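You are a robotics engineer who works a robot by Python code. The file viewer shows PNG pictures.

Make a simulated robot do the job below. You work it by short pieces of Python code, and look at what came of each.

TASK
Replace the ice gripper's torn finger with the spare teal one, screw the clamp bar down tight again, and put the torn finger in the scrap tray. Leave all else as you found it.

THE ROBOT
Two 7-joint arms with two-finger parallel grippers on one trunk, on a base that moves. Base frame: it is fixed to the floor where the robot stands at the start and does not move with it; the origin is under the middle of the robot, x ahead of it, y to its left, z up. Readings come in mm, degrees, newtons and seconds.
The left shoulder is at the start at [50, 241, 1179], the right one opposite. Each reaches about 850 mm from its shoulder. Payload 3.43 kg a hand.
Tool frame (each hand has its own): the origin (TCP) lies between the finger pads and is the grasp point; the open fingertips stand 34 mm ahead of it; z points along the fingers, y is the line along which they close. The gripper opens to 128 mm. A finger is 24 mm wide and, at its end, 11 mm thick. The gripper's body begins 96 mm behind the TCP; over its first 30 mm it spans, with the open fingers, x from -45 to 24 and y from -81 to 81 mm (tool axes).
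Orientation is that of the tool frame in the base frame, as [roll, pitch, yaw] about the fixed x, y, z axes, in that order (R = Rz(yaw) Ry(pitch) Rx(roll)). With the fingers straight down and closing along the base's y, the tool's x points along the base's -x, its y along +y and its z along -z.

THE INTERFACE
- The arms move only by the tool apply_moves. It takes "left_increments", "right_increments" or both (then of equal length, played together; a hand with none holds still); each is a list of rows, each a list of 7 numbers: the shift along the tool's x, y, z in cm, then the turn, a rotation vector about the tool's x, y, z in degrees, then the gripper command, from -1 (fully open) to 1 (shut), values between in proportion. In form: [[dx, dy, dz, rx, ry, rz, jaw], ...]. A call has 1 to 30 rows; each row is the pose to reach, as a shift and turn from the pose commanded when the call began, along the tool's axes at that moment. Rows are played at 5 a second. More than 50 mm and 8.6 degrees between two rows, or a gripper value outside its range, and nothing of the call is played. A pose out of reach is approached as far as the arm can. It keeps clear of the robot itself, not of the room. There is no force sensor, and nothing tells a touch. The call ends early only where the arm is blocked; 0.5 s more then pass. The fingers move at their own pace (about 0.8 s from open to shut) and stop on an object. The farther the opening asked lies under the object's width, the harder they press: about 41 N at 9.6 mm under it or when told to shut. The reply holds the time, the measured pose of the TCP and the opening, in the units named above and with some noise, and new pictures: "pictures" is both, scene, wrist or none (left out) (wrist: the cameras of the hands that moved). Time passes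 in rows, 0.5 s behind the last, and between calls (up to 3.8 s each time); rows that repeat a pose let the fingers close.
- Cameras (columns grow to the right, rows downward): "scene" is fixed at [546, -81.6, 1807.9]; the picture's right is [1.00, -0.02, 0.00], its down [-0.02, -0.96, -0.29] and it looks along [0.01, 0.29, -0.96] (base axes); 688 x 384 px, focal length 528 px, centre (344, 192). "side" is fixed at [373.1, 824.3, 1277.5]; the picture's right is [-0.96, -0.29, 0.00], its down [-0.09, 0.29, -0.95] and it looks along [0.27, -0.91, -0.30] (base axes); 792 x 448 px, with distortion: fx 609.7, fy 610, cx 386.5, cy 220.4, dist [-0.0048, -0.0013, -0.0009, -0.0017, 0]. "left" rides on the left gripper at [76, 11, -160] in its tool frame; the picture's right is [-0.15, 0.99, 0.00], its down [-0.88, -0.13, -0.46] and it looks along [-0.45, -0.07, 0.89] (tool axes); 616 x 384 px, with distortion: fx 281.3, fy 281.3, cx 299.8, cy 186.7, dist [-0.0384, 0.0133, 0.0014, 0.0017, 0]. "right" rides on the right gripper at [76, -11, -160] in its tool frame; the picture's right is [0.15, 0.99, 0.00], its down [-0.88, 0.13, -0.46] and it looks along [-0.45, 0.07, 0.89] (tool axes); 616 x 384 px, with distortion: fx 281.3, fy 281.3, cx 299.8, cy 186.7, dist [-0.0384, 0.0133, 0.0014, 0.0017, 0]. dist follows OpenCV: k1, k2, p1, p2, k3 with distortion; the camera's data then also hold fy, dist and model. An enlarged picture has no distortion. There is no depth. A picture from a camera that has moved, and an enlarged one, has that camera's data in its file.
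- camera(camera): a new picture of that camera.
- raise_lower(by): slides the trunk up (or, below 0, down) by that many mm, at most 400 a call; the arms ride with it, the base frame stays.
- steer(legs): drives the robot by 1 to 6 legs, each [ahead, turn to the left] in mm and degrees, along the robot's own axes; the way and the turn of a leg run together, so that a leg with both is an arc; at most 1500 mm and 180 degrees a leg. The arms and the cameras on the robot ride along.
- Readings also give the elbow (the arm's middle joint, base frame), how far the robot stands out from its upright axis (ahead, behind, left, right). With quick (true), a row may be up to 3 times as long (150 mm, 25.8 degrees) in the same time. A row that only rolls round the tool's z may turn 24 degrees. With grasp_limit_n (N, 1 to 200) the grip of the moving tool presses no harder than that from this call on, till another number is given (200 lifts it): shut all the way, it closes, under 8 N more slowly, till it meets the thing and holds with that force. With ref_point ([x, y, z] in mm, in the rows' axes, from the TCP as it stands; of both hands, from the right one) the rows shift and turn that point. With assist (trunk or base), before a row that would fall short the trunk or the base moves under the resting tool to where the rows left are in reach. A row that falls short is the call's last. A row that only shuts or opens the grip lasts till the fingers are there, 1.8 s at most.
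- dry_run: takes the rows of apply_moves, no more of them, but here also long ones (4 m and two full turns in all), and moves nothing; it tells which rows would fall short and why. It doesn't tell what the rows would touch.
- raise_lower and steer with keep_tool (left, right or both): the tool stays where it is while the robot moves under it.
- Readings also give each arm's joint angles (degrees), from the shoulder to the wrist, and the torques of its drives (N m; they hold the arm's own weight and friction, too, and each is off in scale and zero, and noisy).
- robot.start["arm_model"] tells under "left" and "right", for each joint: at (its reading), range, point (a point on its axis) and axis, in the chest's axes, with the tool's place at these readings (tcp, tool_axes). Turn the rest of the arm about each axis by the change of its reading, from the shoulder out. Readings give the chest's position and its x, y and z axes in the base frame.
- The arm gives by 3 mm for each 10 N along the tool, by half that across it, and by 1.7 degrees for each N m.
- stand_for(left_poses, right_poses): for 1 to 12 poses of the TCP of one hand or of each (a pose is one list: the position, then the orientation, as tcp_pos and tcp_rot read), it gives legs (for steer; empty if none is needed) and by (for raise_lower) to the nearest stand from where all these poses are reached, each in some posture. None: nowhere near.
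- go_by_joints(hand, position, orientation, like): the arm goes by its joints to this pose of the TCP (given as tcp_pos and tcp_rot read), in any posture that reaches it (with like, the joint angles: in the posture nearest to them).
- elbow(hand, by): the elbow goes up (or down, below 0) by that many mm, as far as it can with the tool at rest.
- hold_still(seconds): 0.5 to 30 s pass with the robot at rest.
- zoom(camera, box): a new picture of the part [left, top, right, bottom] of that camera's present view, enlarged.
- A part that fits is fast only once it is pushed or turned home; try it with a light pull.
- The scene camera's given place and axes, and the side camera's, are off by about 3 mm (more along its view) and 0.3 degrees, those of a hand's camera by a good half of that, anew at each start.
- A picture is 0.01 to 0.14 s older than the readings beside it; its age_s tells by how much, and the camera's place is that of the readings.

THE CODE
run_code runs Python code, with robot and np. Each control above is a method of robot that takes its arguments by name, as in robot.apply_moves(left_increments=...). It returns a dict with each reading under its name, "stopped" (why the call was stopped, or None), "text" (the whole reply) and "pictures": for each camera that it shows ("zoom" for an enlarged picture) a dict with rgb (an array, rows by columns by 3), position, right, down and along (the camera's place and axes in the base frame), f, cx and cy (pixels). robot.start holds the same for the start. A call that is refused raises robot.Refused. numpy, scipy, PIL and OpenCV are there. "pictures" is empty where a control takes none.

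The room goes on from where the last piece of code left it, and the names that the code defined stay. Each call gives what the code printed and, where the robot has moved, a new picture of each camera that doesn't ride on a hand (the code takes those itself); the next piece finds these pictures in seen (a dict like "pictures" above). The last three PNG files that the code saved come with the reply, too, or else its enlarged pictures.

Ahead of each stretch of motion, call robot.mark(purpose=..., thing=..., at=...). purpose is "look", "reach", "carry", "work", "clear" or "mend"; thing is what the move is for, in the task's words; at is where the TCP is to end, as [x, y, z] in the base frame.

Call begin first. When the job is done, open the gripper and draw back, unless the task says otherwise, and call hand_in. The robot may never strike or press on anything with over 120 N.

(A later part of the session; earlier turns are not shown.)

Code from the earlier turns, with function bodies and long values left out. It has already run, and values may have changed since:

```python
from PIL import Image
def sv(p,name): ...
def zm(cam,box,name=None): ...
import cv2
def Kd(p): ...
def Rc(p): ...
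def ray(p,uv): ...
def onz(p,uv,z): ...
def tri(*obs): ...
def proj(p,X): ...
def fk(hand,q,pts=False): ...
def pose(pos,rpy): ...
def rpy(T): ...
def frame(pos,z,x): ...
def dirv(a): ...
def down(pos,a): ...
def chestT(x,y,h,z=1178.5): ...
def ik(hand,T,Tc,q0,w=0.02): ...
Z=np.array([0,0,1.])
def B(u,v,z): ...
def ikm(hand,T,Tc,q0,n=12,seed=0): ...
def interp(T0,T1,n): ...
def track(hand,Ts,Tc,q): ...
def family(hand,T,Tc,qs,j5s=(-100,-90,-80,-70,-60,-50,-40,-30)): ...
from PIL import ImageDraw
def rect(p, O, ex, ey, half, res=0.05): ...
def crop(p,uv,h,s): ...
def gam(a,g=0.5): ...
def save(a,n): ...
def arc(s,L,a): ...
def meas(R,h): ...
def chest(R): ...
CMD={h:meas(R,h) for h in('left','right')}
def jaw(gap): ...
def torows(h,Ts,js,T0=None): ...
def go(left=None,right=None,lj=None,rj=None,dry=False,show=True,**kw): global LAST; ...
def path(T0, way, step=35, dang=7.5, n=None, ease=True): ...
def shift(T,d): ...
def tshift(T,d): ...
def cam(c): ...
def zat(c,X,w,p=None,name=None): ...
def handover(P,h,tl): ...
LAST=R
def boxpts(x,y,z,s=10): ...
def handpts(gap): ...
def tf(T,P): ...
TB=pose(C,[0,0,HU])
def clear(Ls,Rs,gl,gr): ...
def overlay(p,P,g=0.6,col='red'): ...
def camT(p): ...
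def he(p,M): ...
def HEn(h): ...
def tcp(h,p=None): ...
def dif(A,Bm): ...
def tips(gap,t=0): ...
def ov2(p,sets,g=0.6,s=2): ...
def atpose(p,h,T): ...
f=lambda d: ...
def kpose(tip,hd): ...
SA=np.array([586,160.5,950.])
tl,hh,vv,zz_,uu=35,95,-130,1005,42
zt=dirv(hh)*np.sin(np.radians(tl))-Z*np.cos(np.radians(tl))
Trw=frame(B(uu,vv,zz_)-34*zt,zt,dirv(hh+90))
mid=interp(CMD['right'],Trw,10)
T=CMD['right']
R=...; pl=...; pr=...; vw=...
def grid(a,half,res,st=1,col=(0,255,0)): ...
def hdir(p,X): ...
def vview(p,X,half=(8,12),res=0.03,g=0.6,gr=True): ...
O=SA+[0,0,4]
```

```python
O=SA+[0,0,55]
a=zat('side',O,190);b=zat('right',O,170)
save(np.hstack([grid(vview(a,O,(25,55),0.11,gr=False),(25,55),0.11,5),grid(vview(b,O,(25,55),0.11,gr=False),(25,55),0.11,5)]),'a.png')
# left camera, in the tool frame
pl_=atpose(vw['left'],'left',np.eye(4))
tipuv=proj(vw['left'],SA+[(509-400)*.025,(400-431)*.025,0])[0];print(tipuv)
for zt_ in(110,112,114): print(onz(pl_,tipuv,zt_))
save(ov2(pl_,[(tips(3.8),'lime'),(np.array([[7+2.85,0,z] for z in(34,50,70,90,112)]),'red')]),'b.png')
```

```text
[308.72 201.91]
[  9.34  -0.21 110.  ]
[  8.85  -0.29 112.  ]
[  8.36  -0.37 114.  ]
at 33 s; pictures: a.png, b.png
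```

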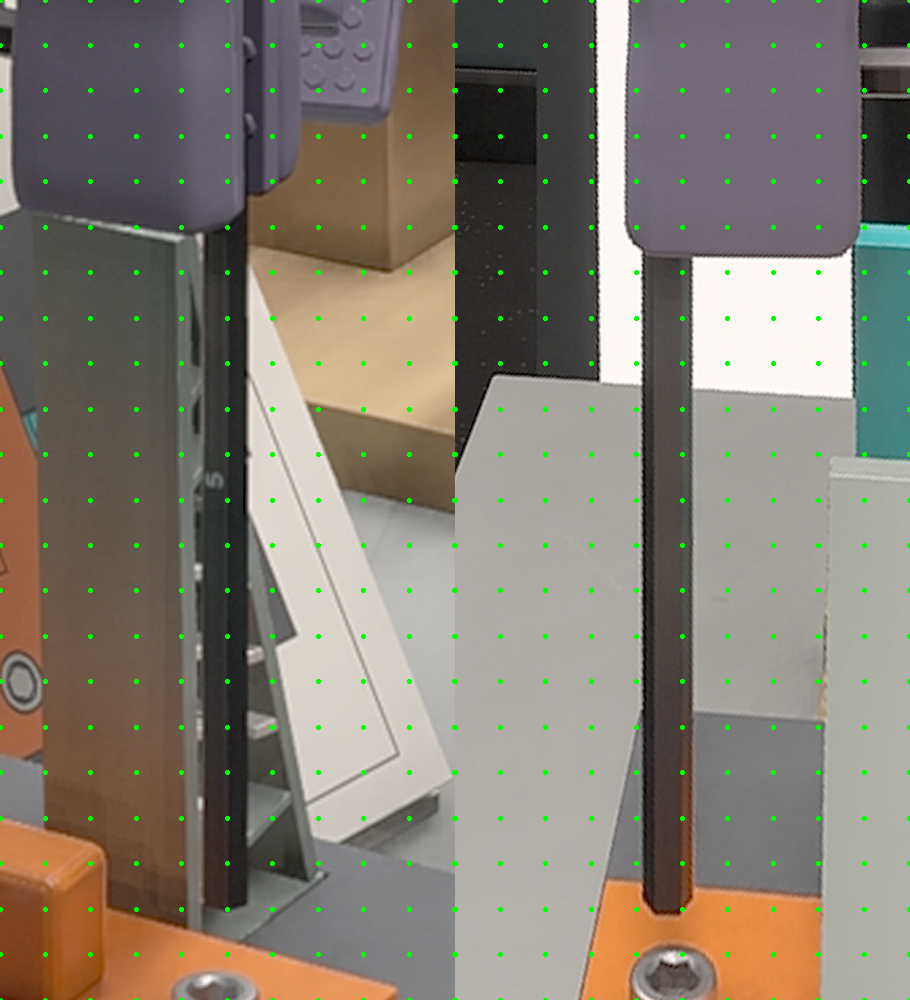

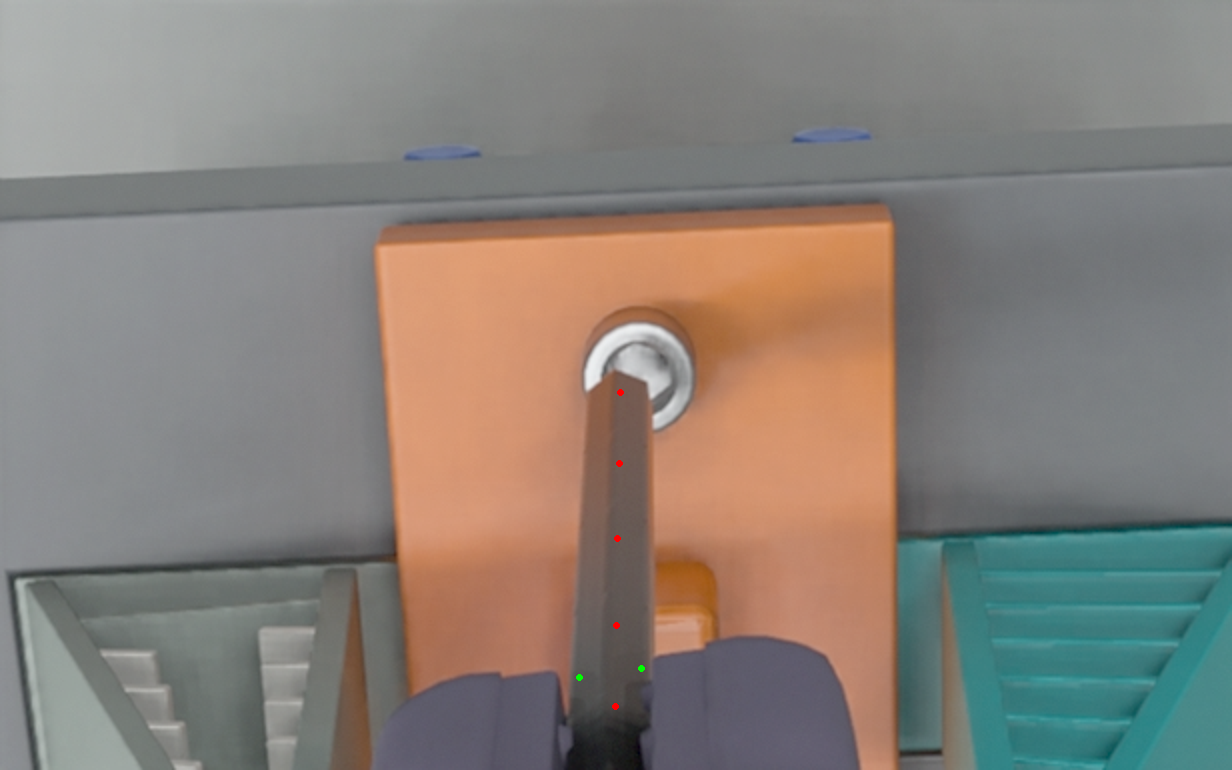

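```python
TIP=np.array([8.1,0,111.5])
tipc=tf(CMD['left'],TIP);SAc=tipc-[-0.7,-1.45,9.75];print(SAc)
robot.mark(purpose='work',thing='near screw: set the key in',at=kpose(SAc-[0,0,3.5],-187)[:3,3].tolist())
R=go(left=[kpose(SAc+[0,0,4],-187),kpose(SAc+[0,0,1.2],-187)])
def look(S,name='a.png',side=True):
    v=dict(left=zat('left',S,103),right=zat('right',S,103))
    if side: v['side']=zat('side',S,132)
    ims=[vview(v[k],S,(8,8),0.04) for k in v if k!='left']+[grid(gam(rect(v['left'],S,[1,0,0],[0,1,0],8,0.04),0.7),8,0.04)]
    if name: save(np.hstack(ims),name)
    return v
v=look(SA)
```

```text
[585.61 162.08 951.55]
left pos [ 595.1  161.6 1064. ] err [ 1.45  0.5  -0.25] rot err [0.12 0.19 0.2 ] gap 3.8 
   q [ 105.1    7.4  -84.6   92.7  -74.5   96.5 -112.1] tq [13.14  1.39  5.97 -1.36  0.03 -0.05 -0.06]
at 34 s; pictures: scene, side, a.png
```

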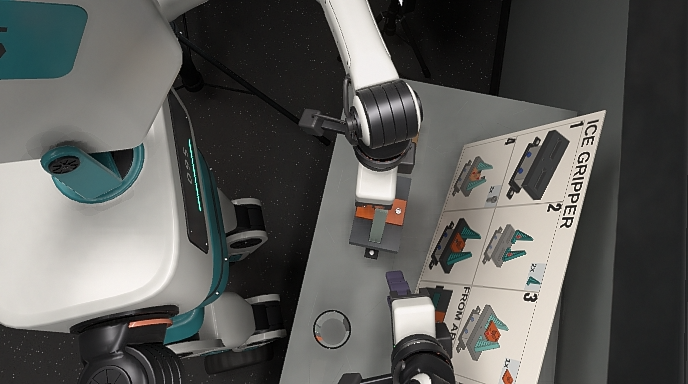

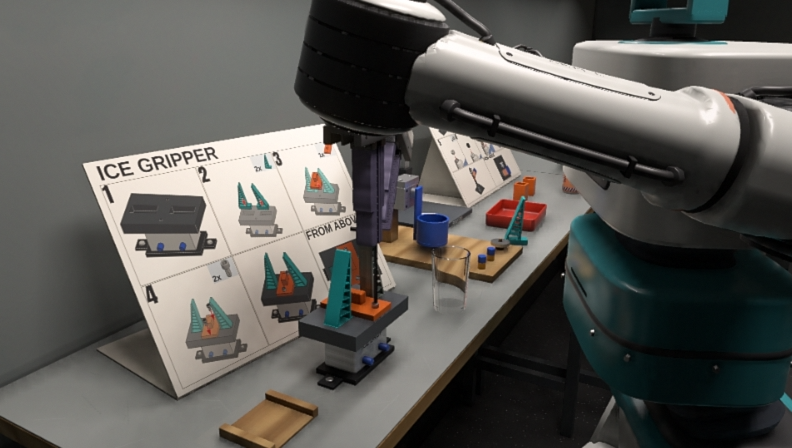

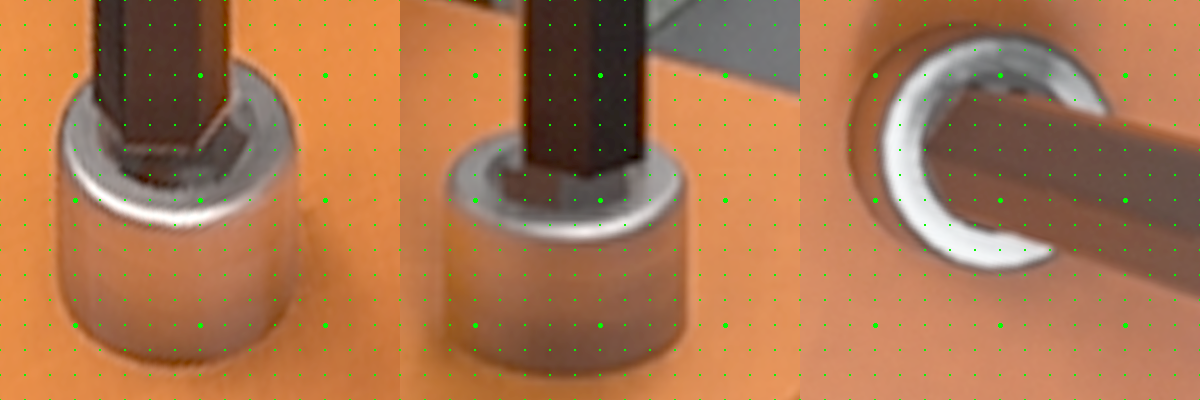

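```python
SAc=SAc+[0.66,0.37,-0.4]
R=go(left=[kpose(SAc+[0,0,0.8],-187),kpose(SAc+[0,0,-1.2],-187),kpose(SAc+[0,0,-3.6],-187)])
v=look(SA)
```

```text
left pos [ 594.8  160.3 1059.3] err [ 0.49 -1.17  0.25] rot err [0.22 0.17 0.2 ] gap 3.8 
   q [ 104.7    7.2  -85.    92.7  -74.9   96.2 -112. ] tq [13.47  0.56  5.95 -1.13  0.15 -0.22  0.  ]
at 35 s; pictures: scene, side, a.png
```

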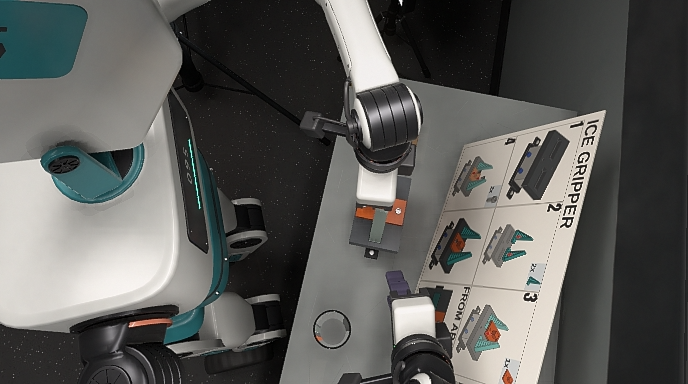

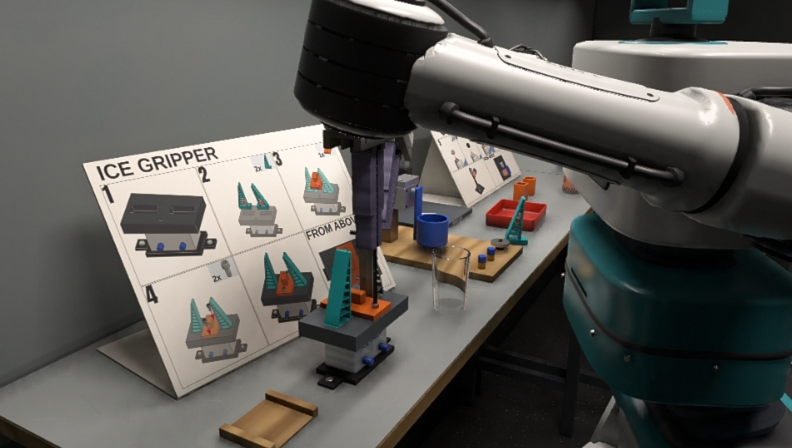

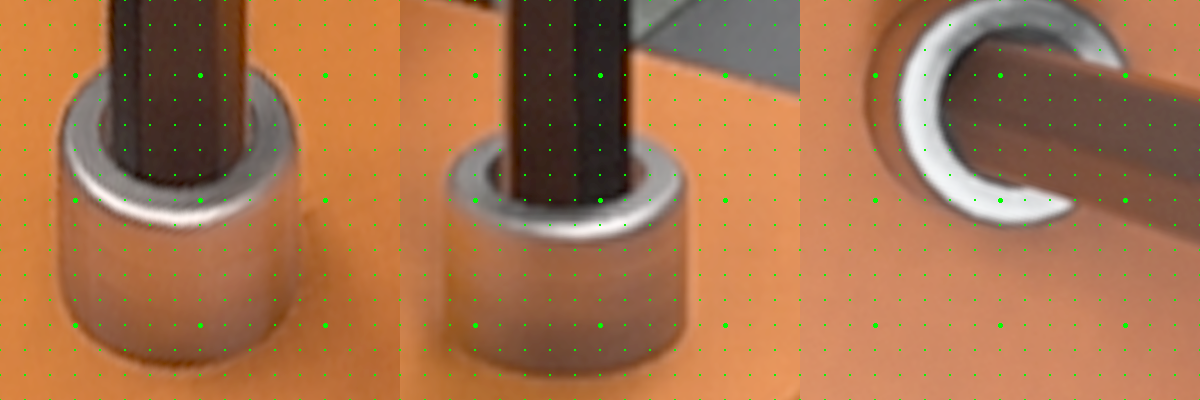

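```python
O=SA+[0,0,55]
a2=zat('side',O,190)
A1=rect(a,SA+[0,0,57],hdir(a,O)[1],Z,(4,12),0.05).mean(2).astype('f4');A2=rect(a2,SA+[0,0,45],hdir(a,O)[1],Z,(4,12),0.05).mean(2).astype('f4')
def bright(A):
    G=cv2.GaussianBlur(A[:,50:100],(0,0),8);i=np.unravel_index(G.argmax(),G.shape);return 12-i[0]*.05
print('mark drop',57+bright(A1)-45-bright(A2),' depth',57+bright(A1)-45-bright(A2)-9.75)
robot.mark(purpose='work',thing='near screw: loosen',at=kpose(SAc-[0,0,3.6],75)[:3,3].tolist())
D=SAc+[0,0,-3.8]
R=go(left=[kpose(D,h) for h in(-183,-178,-173,-169)])
v=look(SA)
```

```text
mark drop 13.600000000000003  depth 3.850000000000003
left pos [ 593.7  163.4 1059.7] err [-0.52 -0.6   0.85] rot err [ 0.18  0.14 -0.  ] gap 3.8 
   q [106.7   7.7 -87.   93.  -73.1  94.5 -94.8] tq [13.19  1.18  6.22 -1.48  0.18 -0.37  0.06]
at 36 s; pictures: scene, side, a.png
```

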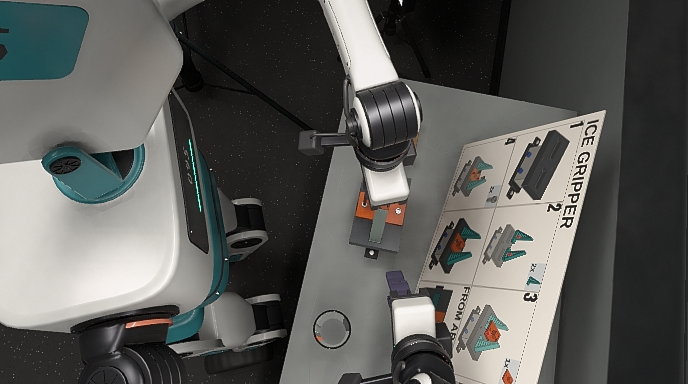

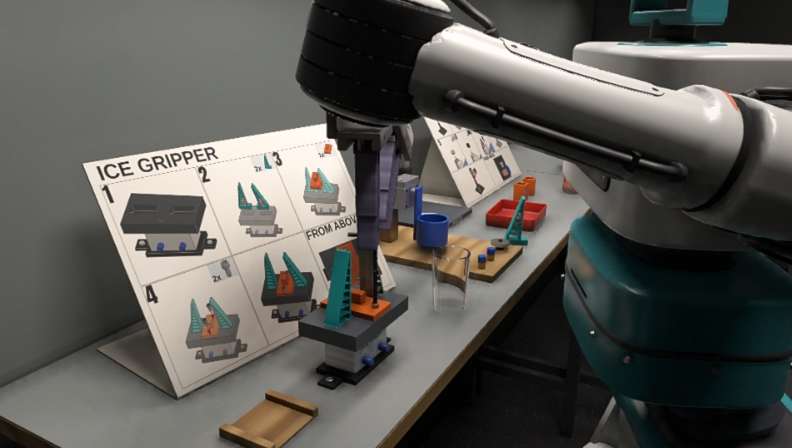

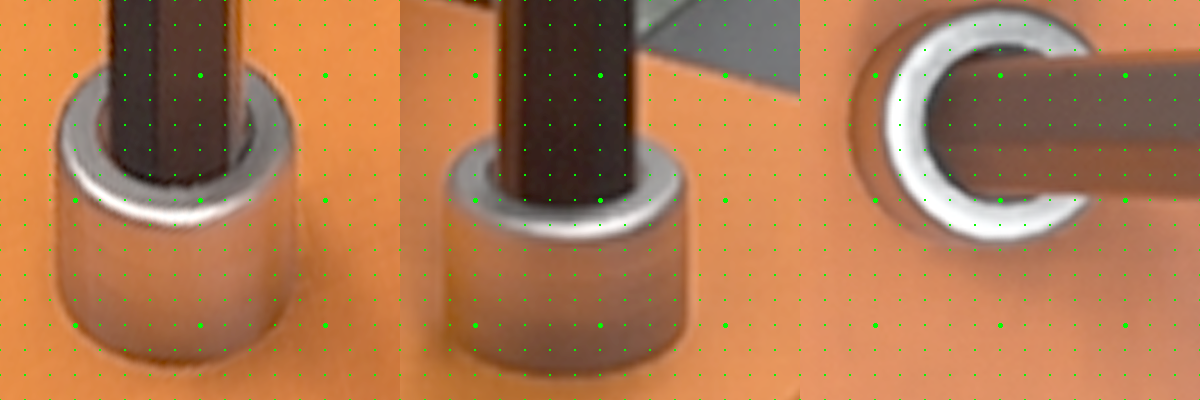

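```python
HD=-169.
def kgo(seq,show=True,**kw):
    # seq: list of (tip position, heading); rows about the key's tip
    global HD,LAST
    T0=CMD['left'];t0=tf(T0,TIP);rows=[]
    for p,h in seq:
        rows.append([float(x) for x in np.r_[T0[:3,:3].T@(np.array(p)-t0)/10,0,0,-(h-HD),1]])
    r=robot.apply_moves(left_increments=rows,ref_point=TIP.tolist(),**kw);LAST=r
    T=kpose(*seq[-1]);CMD['left']=T;HD=seq[-1][1];M=meas(r,'left')
    if show: print('hd',HD,'err',dif(M,T),'gap',r['left_finger_gap'],'q',np.array(r['left_joint angles']),'tq',np.array(r['left_joint torques']))
    if r['stopped']: print('STOPPED',r['stopped'],r['text'])
    return r
def sweep(p,h0,h1,mx=23.5):
    n=int(np.ceil(abs(h1-h0)/mx+0.6));w=np.ones(n)
    if n>2: w[0]=w[-1]=0.7
    hs=h0+(h1-h0)*np.cumsum(w)/w.sum();return [(np.array(p),float(h)) for h in hs]
D=SAc+[0,0,-3.8]
R=kgo(sweep(D,HD,78)+[(D+[0,0,4],78),(D+[0,0,8],78)])
v=look(SA)
zsA=zat('scene',SA,115);save(grid(gam(rect(zsA,SA,[1,0,0],[0,1,0],8,0.025),1),8,0.025),'b.png')
```

```text
Traceback (most recent call last):
  File "code40", line 19, in <module>
    R=kgo(sweep(D,HD,78)+[(D+[0,0,4],78),(D+[0,0,8],78)])
  File "code40", line 9, in kgo
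    r=robot.apply_moves(left_increments=rows,ref_point=TIP.tolist(),**kw);LAST=r
Refused: row 1 steps farther than a row can; nothing moved
at 36 s; pictures: scene, side
```

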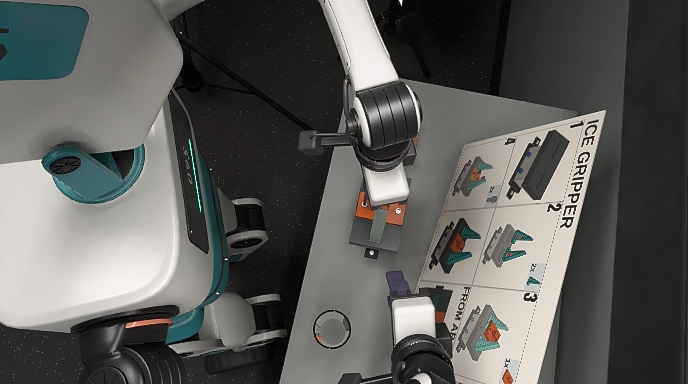

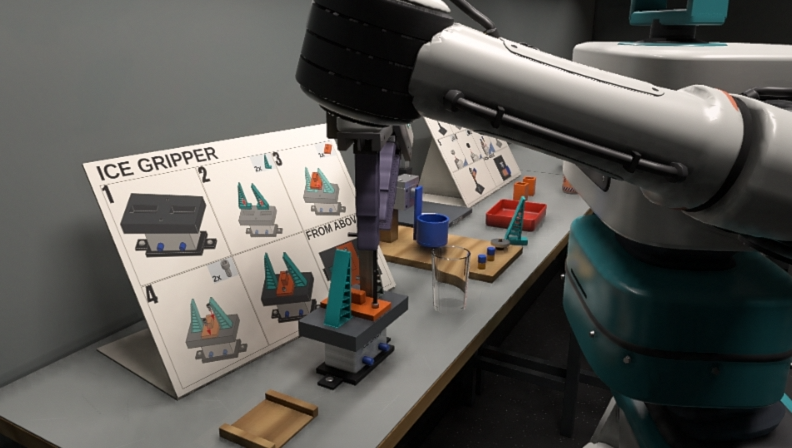

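```python
def sweep(p,h0,h1,mx=17,p1=None):
    n=int(np.ceil(abs(h1-h0)/mx+0.9));w=np.ones(n)
    if n>2: w[0]=w[-1]=0.55
    t=np.cumsum(w)/w.sum();p=np.array(p,float);p1=p if p1 is None else np.array(p1,float)
    return [(p+(p1-p)*a,float(h0+(h1-h0)*a)) for a in t]
R=kgo(sweep(D,HD,78)+[(D,78),(D+[0,0,4],78),(D+[0,0,8],78)],quick=True)
v=look(SA)
zsA=zat('scene',SA,115);save(grid(gam(rect(zsA,SA,[1,0,0],[0,1,0],8,0.025),1),8,0.025),'b.png')
```

```text
hd 78 err [ 0.92  0.17  1.35 -0.02 -0.1  -0.3 ] gap 3.8 q [ 134.9    1.6 -115.7   94.   -43.5   70.1  138.5] tq [11.82  3.65  3.99 -4.46  0.    0.02 -0.06]
at 40 s; pictures: scene, side, a.png, b.png
```

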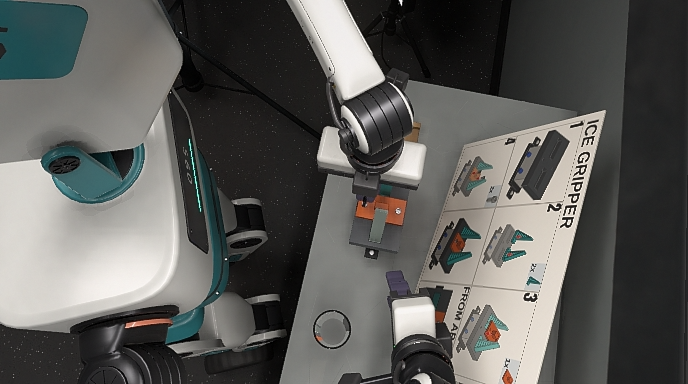

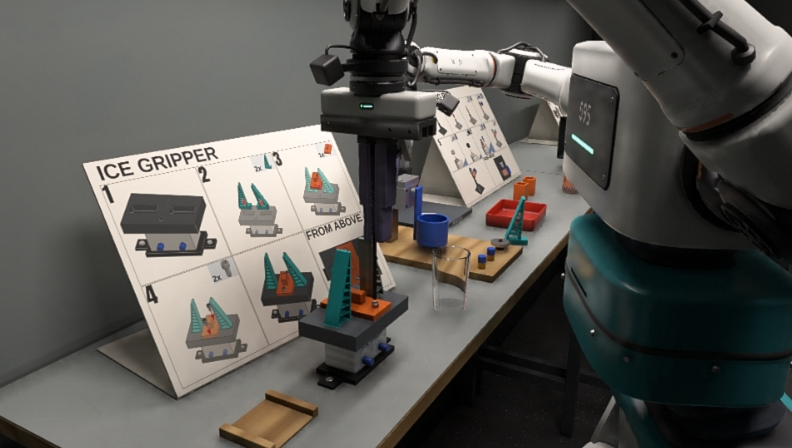

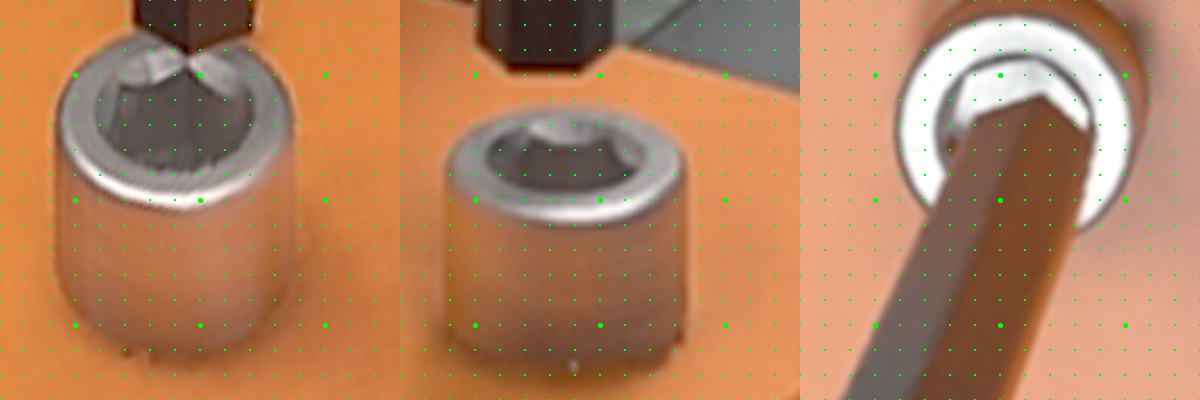

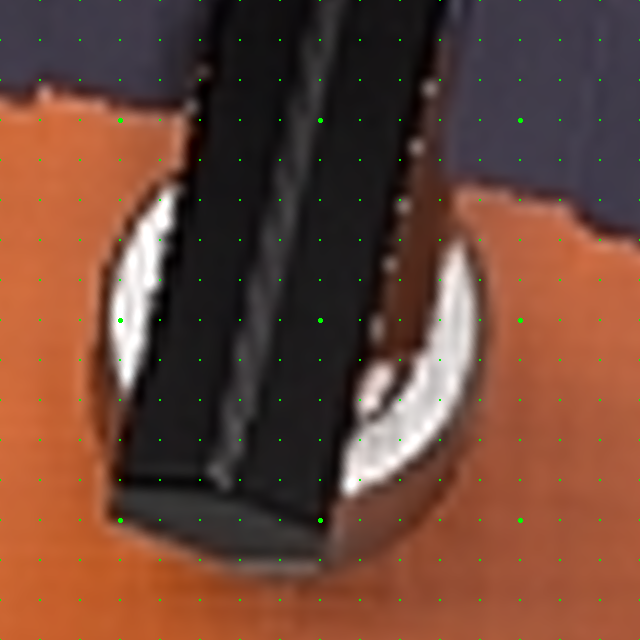

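```python
from scipy.ndimage import map_coordinates
def ringfit(p,h,dbg=None):
    # centre of the screw's top in the left tool frame, the top lying h below the key's tip
    q=atpose(p,'left',np.eye(4));res=0.05;H=9;zz=TIP[2]+h
    O=np.array([TIP[0]+0.8,0,zz]);a=rect(q,O,[1,0,0],[0,1,0],H,res).astype('f4')
    g=np.clip(1-(a[...,0]-a[...,2])/(a[...,0]+a[...,2]+1)/0.35,0,1)*np.clip(a.mean(2)/90,0,1)
    g=cv2.GaussianBlur(g.astype('f4'),(0,0),1.5)
    th=np.radians(np.arange(-120,121,4))
    def sc(c,r): return map_coordinates(g,[(H-(c[1]+r*np.sin(th)))/res-.5,(c[0]+r*np.cos(th)+H)/res-.5],order=1).mean()
    f=lambda c:-(sum(sc(c,r) for r in(3.7,4.0,4.3))-sum(sc(c,r) for r in(4.85,5.1,5.4)))
    cs=[(x,y) for x in np.arange(-3,3.1,.4) for y in np.arange(-3,3.1,.4)];c=min(cs,key=f)
    from scipy.optimize import minimize
    s=minimize(f,c,method='Nelder-Mead',options=dict(xatol=.005,initial_simplex=np.array([c,(c[0]+.2,c[1]),(c[0],c[1]+.2)])));c=s.x
    if dbg is not None:
        im=Image.fromarray(gam(a,0.7));d=ImageDraw.Draw(im);u,v=(c[0]+H)/res,(H-c[1])/res
        d.ellipse([u-4.6/res,v-4.6/res,u+4.6/res,v+4.6/res],outline='lime');dbg.append(np.array(im))
    return O[:2]+c,-s.fun
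RFIX=camT(vw['right'])
def rfix(p):
    q=dict(p);q['position']=RFIX[:3,3];q['right'],q['down'],q['along']=RFIX[:3,0],RFIX[:3,1],RFIX[:3,2];return q
def rview(S):
    p=rfix(cam('right'));return rfix(zat('right',S+[0,0,38],103,p))
def rrect(p,S,z0,z1,hx=10,res=0.05):
    return rect(p,S+[0,0,(z0+z1)/2],hdir(p,S)[1],Z,(hx,(z1-z0)/2),res)
dbg=[]
print(ringfit(vw['left'],9.75,dbg),ringfit(v['left'],3.9,dbg))
zA=0.72   # rise of the near screw
D=SAc+[0,0,zA]
R=kgo(sweep(D+[0,0,3.5],HD,-225,24,D+[0,0,2.2])+[(D+[0,0,1.6],-225)],quick=True)
lp=zat('left',SA,103);print(ringfit(lp,1.6,dbg))
save(np.hstack(dbg),'b.png')
v=look(SA)
rp=rview(SA);save(gam(rrect(rp,SA,-14,90,20,0.12),.7),'c.png')
```

```text
(array([8.66, 1.37]), np.float64(2.5962655544281006)) (array([ 9.31, -0.88]), np.float64(2.7160446643829346))
hd -225 err [ 1.1  -0.73  0.03  0.07  0.07  0.1 ] gap 3.8 q [ 102.5    6.3  -81.2   92.6  -76.9   99.4 -148.9] tq [13.7   1.34  5.78 -1.05  0.01 -0.01  0.03]
(array([9.46, 0.1 ]), np.float64(2.827878713607788))
at 43 s; pictures: scene, side, b.png, a.png, c.png
```

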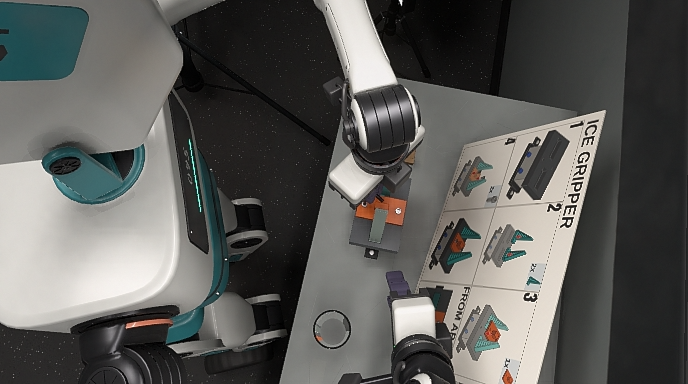

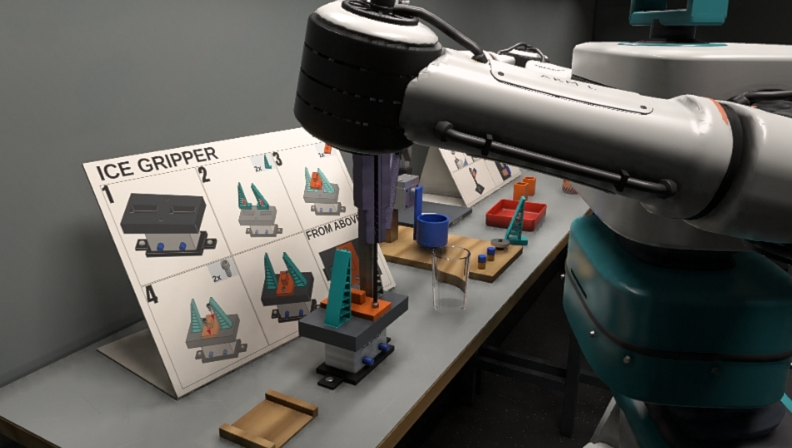

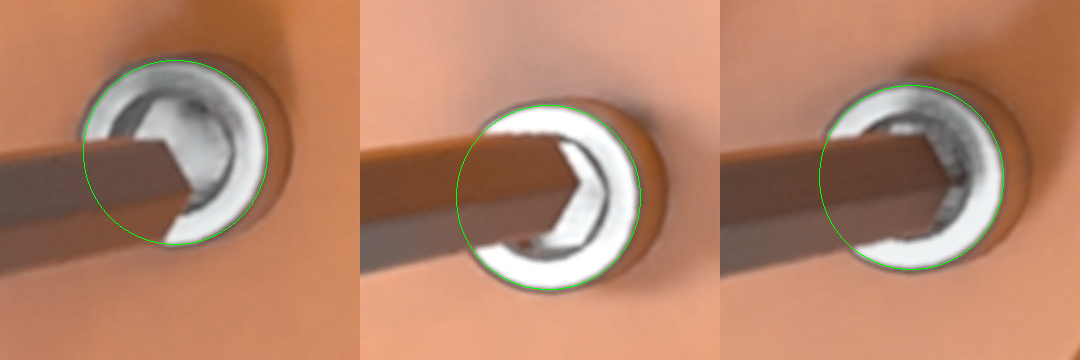

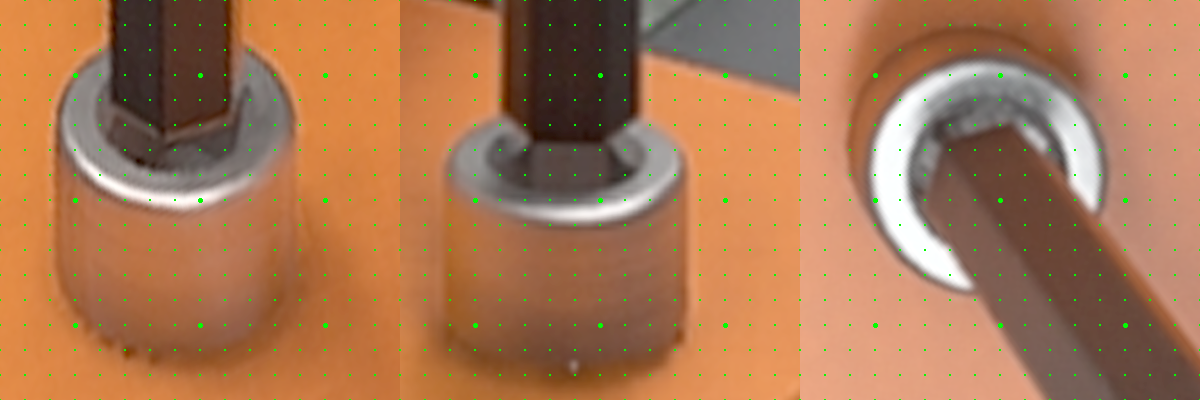

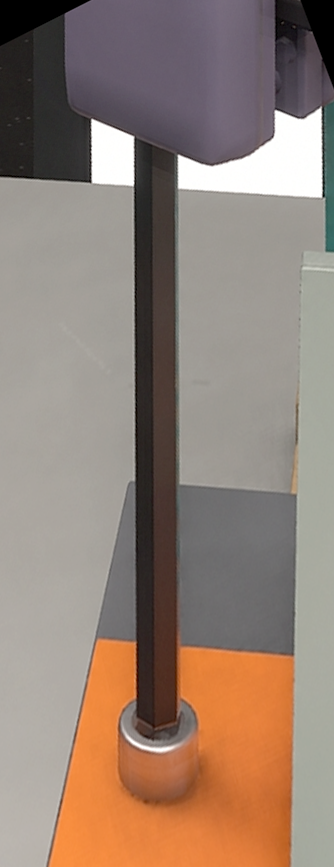

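```python
TC=np.array([9.2,-0.2])
def subpix(M):
    _,mx,_,(x,y)=cv2.minMaxLoc(M);o=[]
    for a,b,c in((M[y,max(x-1,0)],M[y,x],M[y,min(x+1,M.shape[1]-1)]),(M[max(y-1,0),x],M[y,x],M[min(y+1,M.shape[0]-1),x])):
        o.append(0.5*(a-c)/(a-2*b+c) if a-2*b+c<0 else 0)
    return x+o[0],y+o[1],mx
REF={'A':rrect(rfix(vw['right']),SA,-6.5,-1.3,6)}
def rise(p,S,key):
    A=rrect(p,S,-12,16,12);x,y,m=subpix(cv2.matchTemplate(A,REF[key],cv2.TM_CCOEFF_NORMED))
    return round(16-y*.05+1.3,2),round(-12+x*.05+6,2),round(m,2)
print(rise(rfix(vw['right']),SA,'A'),rise(rp,SA,'A'))
def offset(S,h=2.0,dbg=None):
    c,s=ringfit(zat('left',S,103),h,dbg);d=CMD['left'][:3,:2]@(TC-c);return d,round(s,2)
DEP=3.9
def stroke(top,h1,dz,lift=4.0,mx=19,dep=DEP):
    top=np.array(top,float);h0=HD
    seq=[(top+[0,0,0.8],h0),(top+[0,0,-1.6],h0),(top+[0,0,-dep],h0),(top+[0,0,-dep],h0)]+sweep(top-[0,0,dep],h0,h1,mx,top+[0,0,dz-dep])
    if lift: seq+=[(top+[0,0,dz-dep],h1),(top+[0,0,dz-0.5],h1),(top+[0,0,dz+lift],h1)]
    return kgo(seq,quick=True)
def back(top,h1):
    top=np.array(top,float)
    return kgo(sweep(top+[0,0,3.8],HD,h1,24,top+[0,0,2.4])+[(top+[0,0,1.6],h1)],quick=True,show=False)
d,s=offset(SA);print('offset',d,s)
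top=SAc+[0,0,zA]-d
R=stroke(top,82,0.83)
zA=rise(rview(SA),SA,'A');print('rise',zA);zA=zA[0]
v=look(SA+[0,0,zA])
```

```text
(np.float32(0.0), np.float32(-0.0), 1.0) (np.float32(0.09), np.float32(0.03), 0.95)
offset [-0.08 -0.32  0.  ] 2.82
hd 82 err [ 0.88  0.84  0.3   0.33  0.16 -0.3 ] gap 3.8 q [ 133.9    1.7 -114.7   93.4  -44.5   71.5  143.2] tq [11.98  3.11  4.24 -4.65  0.06  0.11 -0.12]
rise (np.float32(0.13), np.float32(0.15), 0.85)
at 49 s; pictures: scene, side, a.png
```

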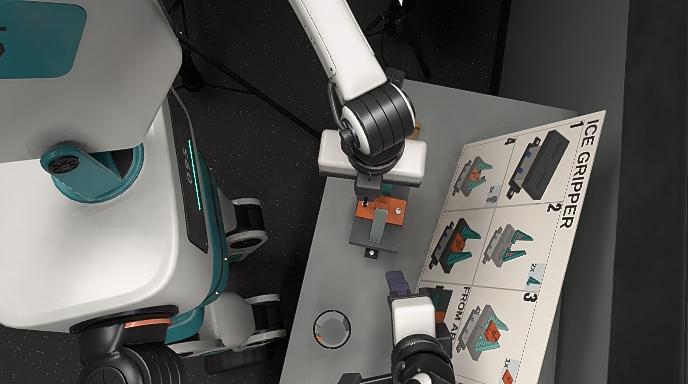

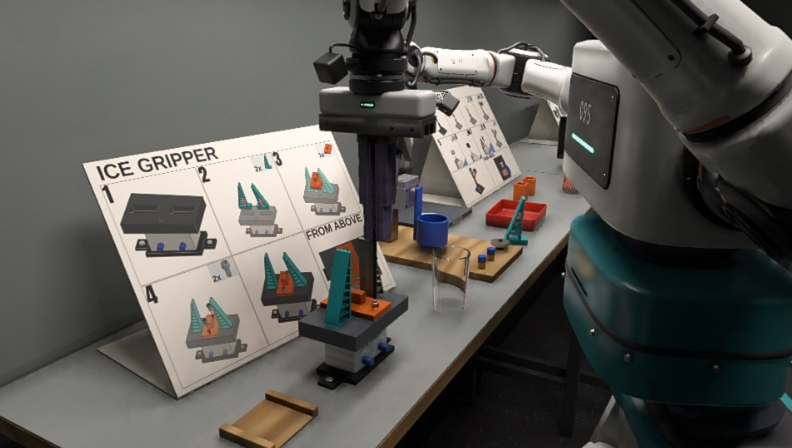

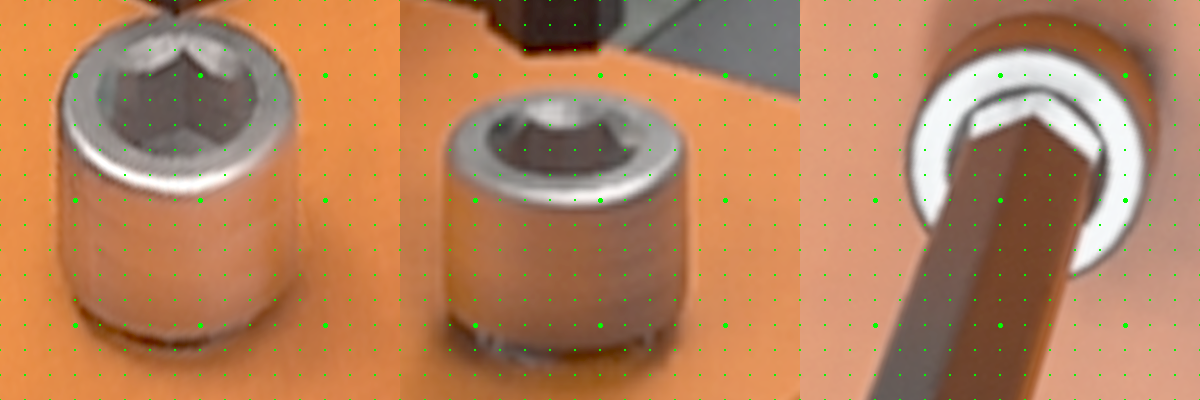

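```python
REF={'A':(rrect(rfix(vw['right']),SA,-2.4,0.8,5.5),0.8,5.5)}
def rise(p,S,key):
    t,z1,hx=REF[key];A=rrect(p,S,-8,18,12);x,y,m=subpix(cv2.matchTemplate(A,t,cv2.TM_CCOEFF_NORMED))
    return round(float(18-y*.05-z1),2),round(float(-12+x*.05+hx),2),round(m,2)
print(rise(rfix(vw['right']),SA,'A'),rise(rp,SA,'A'),rise(rview(SA),SA,'A'))
zA=rise(rview(SA),SA,'A')[0]
top[2]=SAc[2]+zA
R=back(top,-221)
d,s=offset(SA);print('offset',d,s)
v=look(SA+[0,0,zA],'a.png')
rp1=rview(SA)
top=top-d
R=kgo([(top+[0,0,0.8],HD),(top+[0,0,-1.6],HD),(top+[0,0,-DEP],HD)])
rp2=rview(SA)
def drop(p1,p2,S):
    t=rrect(p1,S,66,84,12);A=rrect(p2,S,54,90,15);x,y,m=subpix(cv2.matchTemplate(A,t,cv2.TM_CCOEFF_NORMED))
    return round(float(84-(90-y*.05)),2),round(float(x*.05-3),2),round(m,2)
print('drop',drop(rp1,rp2,SA+[0,0,zA]),rise(rp2,SA,'A'))
v=look(SA+[0,0,zA],'b.png')
```

```text
(0.0, 0.0, 1.0) (0.74, -0.07, 0.98) (1.44, 0.09, 0.97)
offset [-0.09  0.14  0.  ] 2.83
hd -221 err [ 1.15 -0.42 -0.69  0.21  0.09  0.2 ] gap 3.8 q [ 101.6    6.4  -81.3   92.9  -77.7   99.3 -144.7] tq [12.62  0.01  4.98 -1.55 -0.17 -0.02 -0.11]
drop (4.67, 0.0, 0.78) (1.56, 0.07, 0.97)
at 53 s; pictures: scene, side, a.png, b.png
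```

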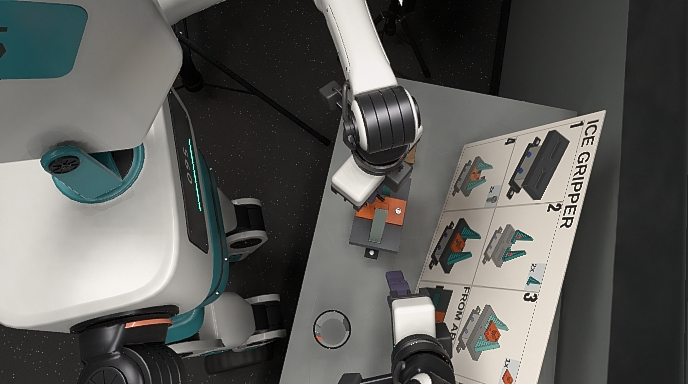

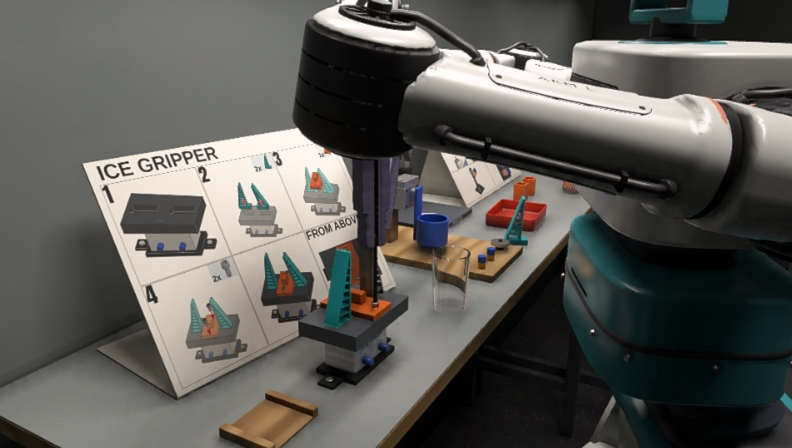

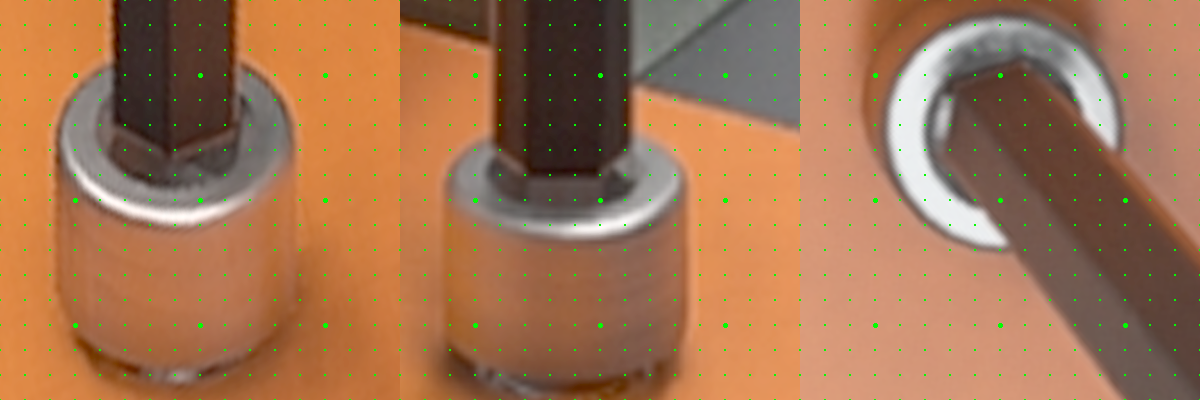

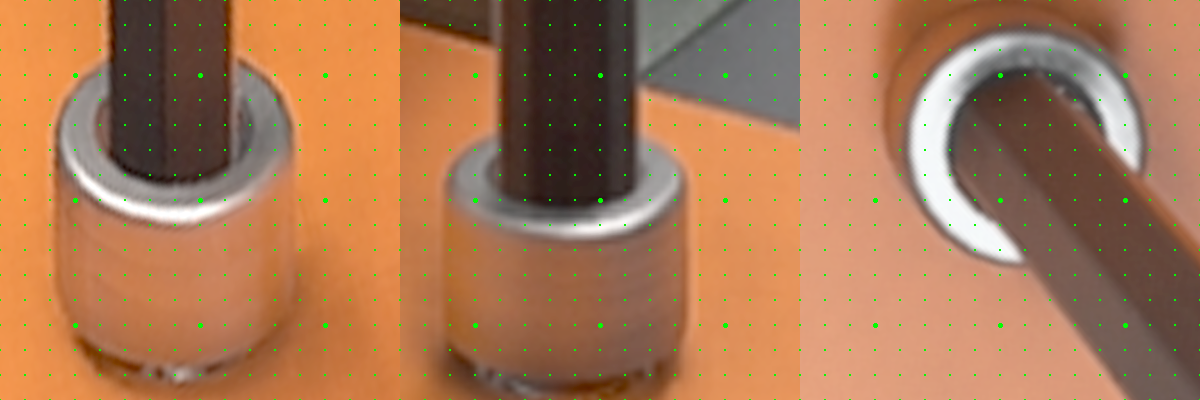

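```python
DEP=3.7
def turn(top,h1,dz,lift=4.0,mx=19):
    top=np.array(top,float)
    seq=sweep(top-[0,0,DEP],HD,h1,mx,top+[0,0,dz-DEP])
    if lift: seq+=[(top+[0,0,dz-DEP],h1),(top+[0,0,dz-0.5],h1),(top+[0,0,dz+lift],h1)]
    return kgo(seq,quick=True,show=False)
def stroke(top,h1,dz,lift=4.0,mx=19,dep=None):
    dep=dep or DEP;top=np.array(top,float);h0=HD
    seq=[(top+[0,0,0.6],h0),(top+[0,0,-1.6],h0),(top+[0,0,-dep],h0),(top+[0,0,-dep],h0)]+sweep(top-[0,0,dep],h0,h1,mx,top+[0,0,dz-dep])
    if lift: seq+=[(top+[0,0,dz-dep],h1),(top+[0,0,dz-0.5],h1),(top+[0,0,dz+lift],h1)]
    return kgo(seq,quick=True,show=False)
zA=1.52;top[2]=SAc[2]+zA
R=turn(top,82,0.83);m=rise(rview(SA),SA,'A');print('rise',m);zA=m[0]
def loosen(S,Sc,key,z,top,n,zmax):
    for i in range(n):
        top=top.copy();top[2]=Sc[2]+z
        back(top,-221)
        d,s=offset(S+[0,0,z],1.7)
        if s<2.3 or np.linalg.norm(d)>1.3: print('check offset',d,s);break
        top=top-d
        r=stroke(top,82,0.83);m=rise(rview(S),S,key);print('offset',d[:2],s,'rise',m,'step',round(m[0]-z,2),'gap',r['left_finger_gap'],r['left_joint torques'])
        step=m[0]-z;z=m[0]
        if r['stopped'] or abs(step-0.83)>0.3 or z>zmax or abs(m[1])>0.4: break
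    return z,top
zA,top=loosen(SA,SAc,'A',zA,top,3,4.5)
v=look(SA+[0,0,zA-3],'a.png')
```

```text
rise (2.35, 0.1, 0.96)
offset [-0.57 -0.11] 2.81 rise (3.07, 0.12, 0.95) step 0.72 gap 3.8 [12.15, 3.62, 4.67, -4.32, 0.04, 0.13, -0.12]
offset [1.11 0.58] 2.78 rise (4.01, -0.21, 0.94) step 0.94 gap 3.8 [12.32, 3.01, 4.68, -4.21, 0.07, 0.08, -0.1]
check offset [ 0.42 -1.37  0.  ] 2.8
at 77 s; pictures: scene, side, a.png
```

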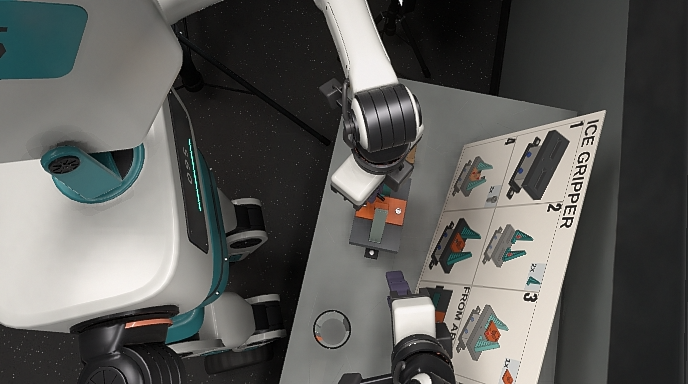

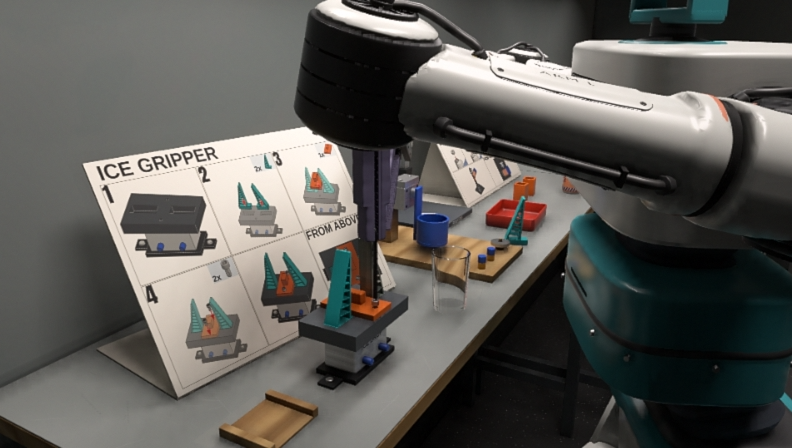

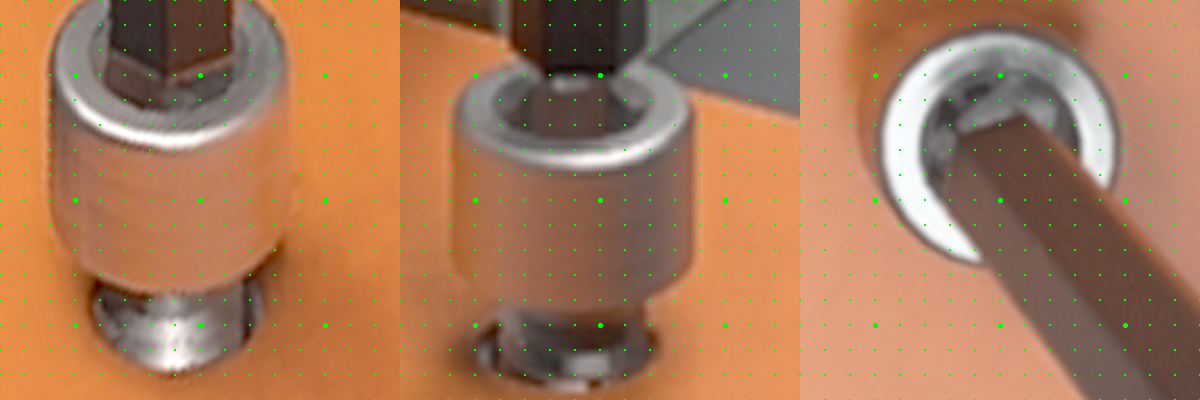

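```python
def tipview(p):
    q=atpose(p,'left',np.eye(4));res=0.03;H=7
    a=gam(rect(q,[TC[0],TC[1],TIP[2]],[1,0,0],[0,1,0],H,res),0.7);im=Image.fromarray(a);d=ImageDraw.Draw(im)
    for k in range(6):
        u,v=(H+2.83*np.cos(np.radians(60*k)))/res,(H-2.83*np.sin(np.radians(60*k)))/res;d.ellipse([u-2,v-2,u+2,v+2],fill='lime')
    return np.array(im)
save(np.hstack([tipview(vw['left']),tipview(lp),tipview(v['left'])]),'a.png')
zz=zat('side',SA,132);save(vview(zz,SA,(10,12),0.03),'b.png')
```

```text
at 77 s; pictures: a.png, b.png
```

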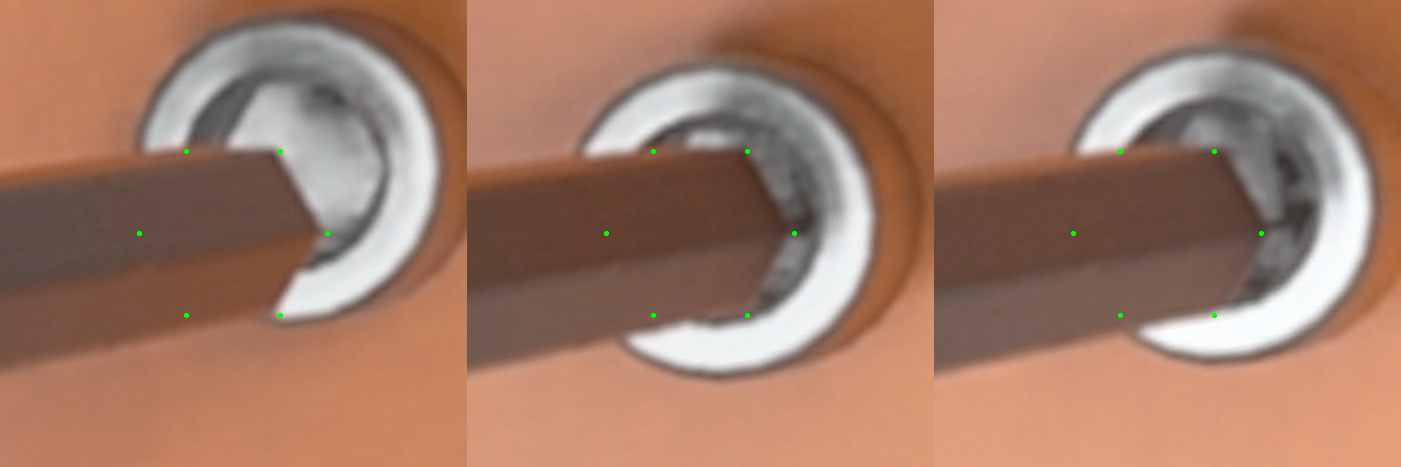

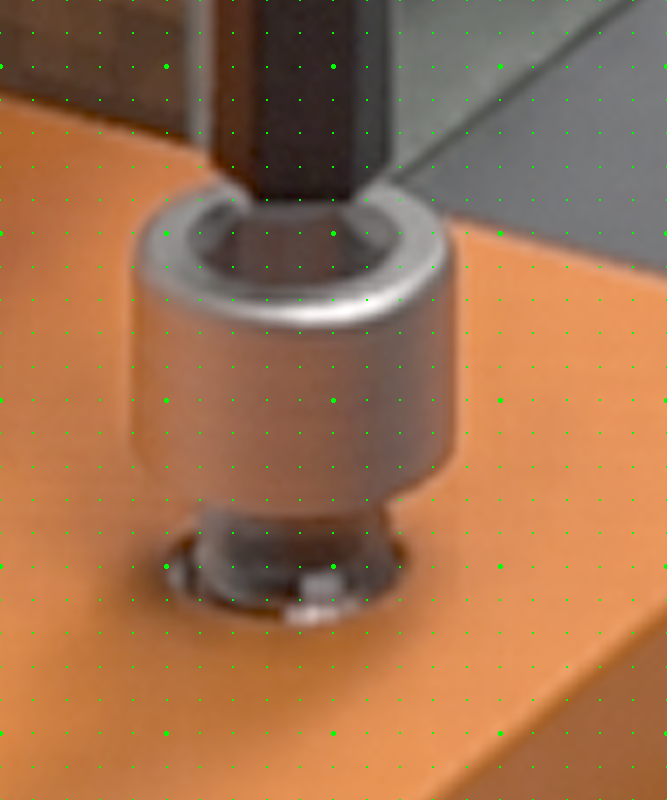

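```python
from scipy.optimize import minimize
def tipfit(p,c0):
    q=atpose(p,'left',np.eye(4));res=0.05;H=7
    a=rect(q,[c0[0],c0[1],TIP[2]],[1,0,0],[0,1,0],H,res).astype('f4')
    f=np.clip((a[...,0]-a[...,2])/(a[...,0]+a[...,2]+4),0,0.25)*4-0.6*a.mean(2)/255
    f=cv2.GaussianBlur(f.astype('f4'),(0,0),1.0);r=2.83
    vs=[np.array(x) for x in[(-1.2,2.45-.35),(r/2,2.45),(r,0),(r/2,-2.45),(-1.2,-2.45-.5)]];P=[];N=[]
    for A_,B_ in zip(vs[:-1],vs[1:]):
        e=(B_-A_)/np.linalg.norm(B_-A_)
        for t in np.linspace(.15,.85,9): P.append(A_+(B_-A_)*t);N.append([-e[1],e[0]])
    P=np.array(P);N=np.array(N)
    S_=lambda X:map_coordinates(f,[(H-X[:,1])/res-.5,(X[:,0]+H)/res-.5],order=1)
    g=lambda c:-np.mean(S_(P+c-N*.2)-S_(P+c+N*.2))
    c=min([np.array([x,y]) for x in np.arange(-1.2,1.21,.1) for y in np.arange(-.5,.51,.1)],key=g)
    s=minimize(g,c,method='Nelder-Mead',options=dict(xatol=.005,initial_simplex=np.array([c,c+[.05,0],c+[0,.05]])))
    return np.array(c0)+s.x,round(-s.fun,2)
for p in(vw['left'],lp,v['left']): print(tipfit(p,TC))
def offset(S,h=2.0,dbg=None):
    global TC,LP
    LP=p=zat('left',S,103);t,ts=tipfit(p,TC)
    if ts>0.15: TC=t
    c,s=ringfit(p,h,dbg);d=CMD['left'][:3,:2]@(TC-c);return d,round(s,2)
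d,s=offset(SA+[0,0,zA],2.2);print(d,s,TC,top-SAc)
```

```text
(array([ 9.1 , -0.13]), np.float64(0.69))
(array([ 9.21, -0.07]), np.float64(0.79))
(array([ 9.48, -0.03]), np.float64(0.78))
[ 0.25 -0.96  0.  ] 2.79 [ 9.48 -0.03] [-0.37 -0.29  4.01]
at 77 s; pictures: 223_zoom.png
```

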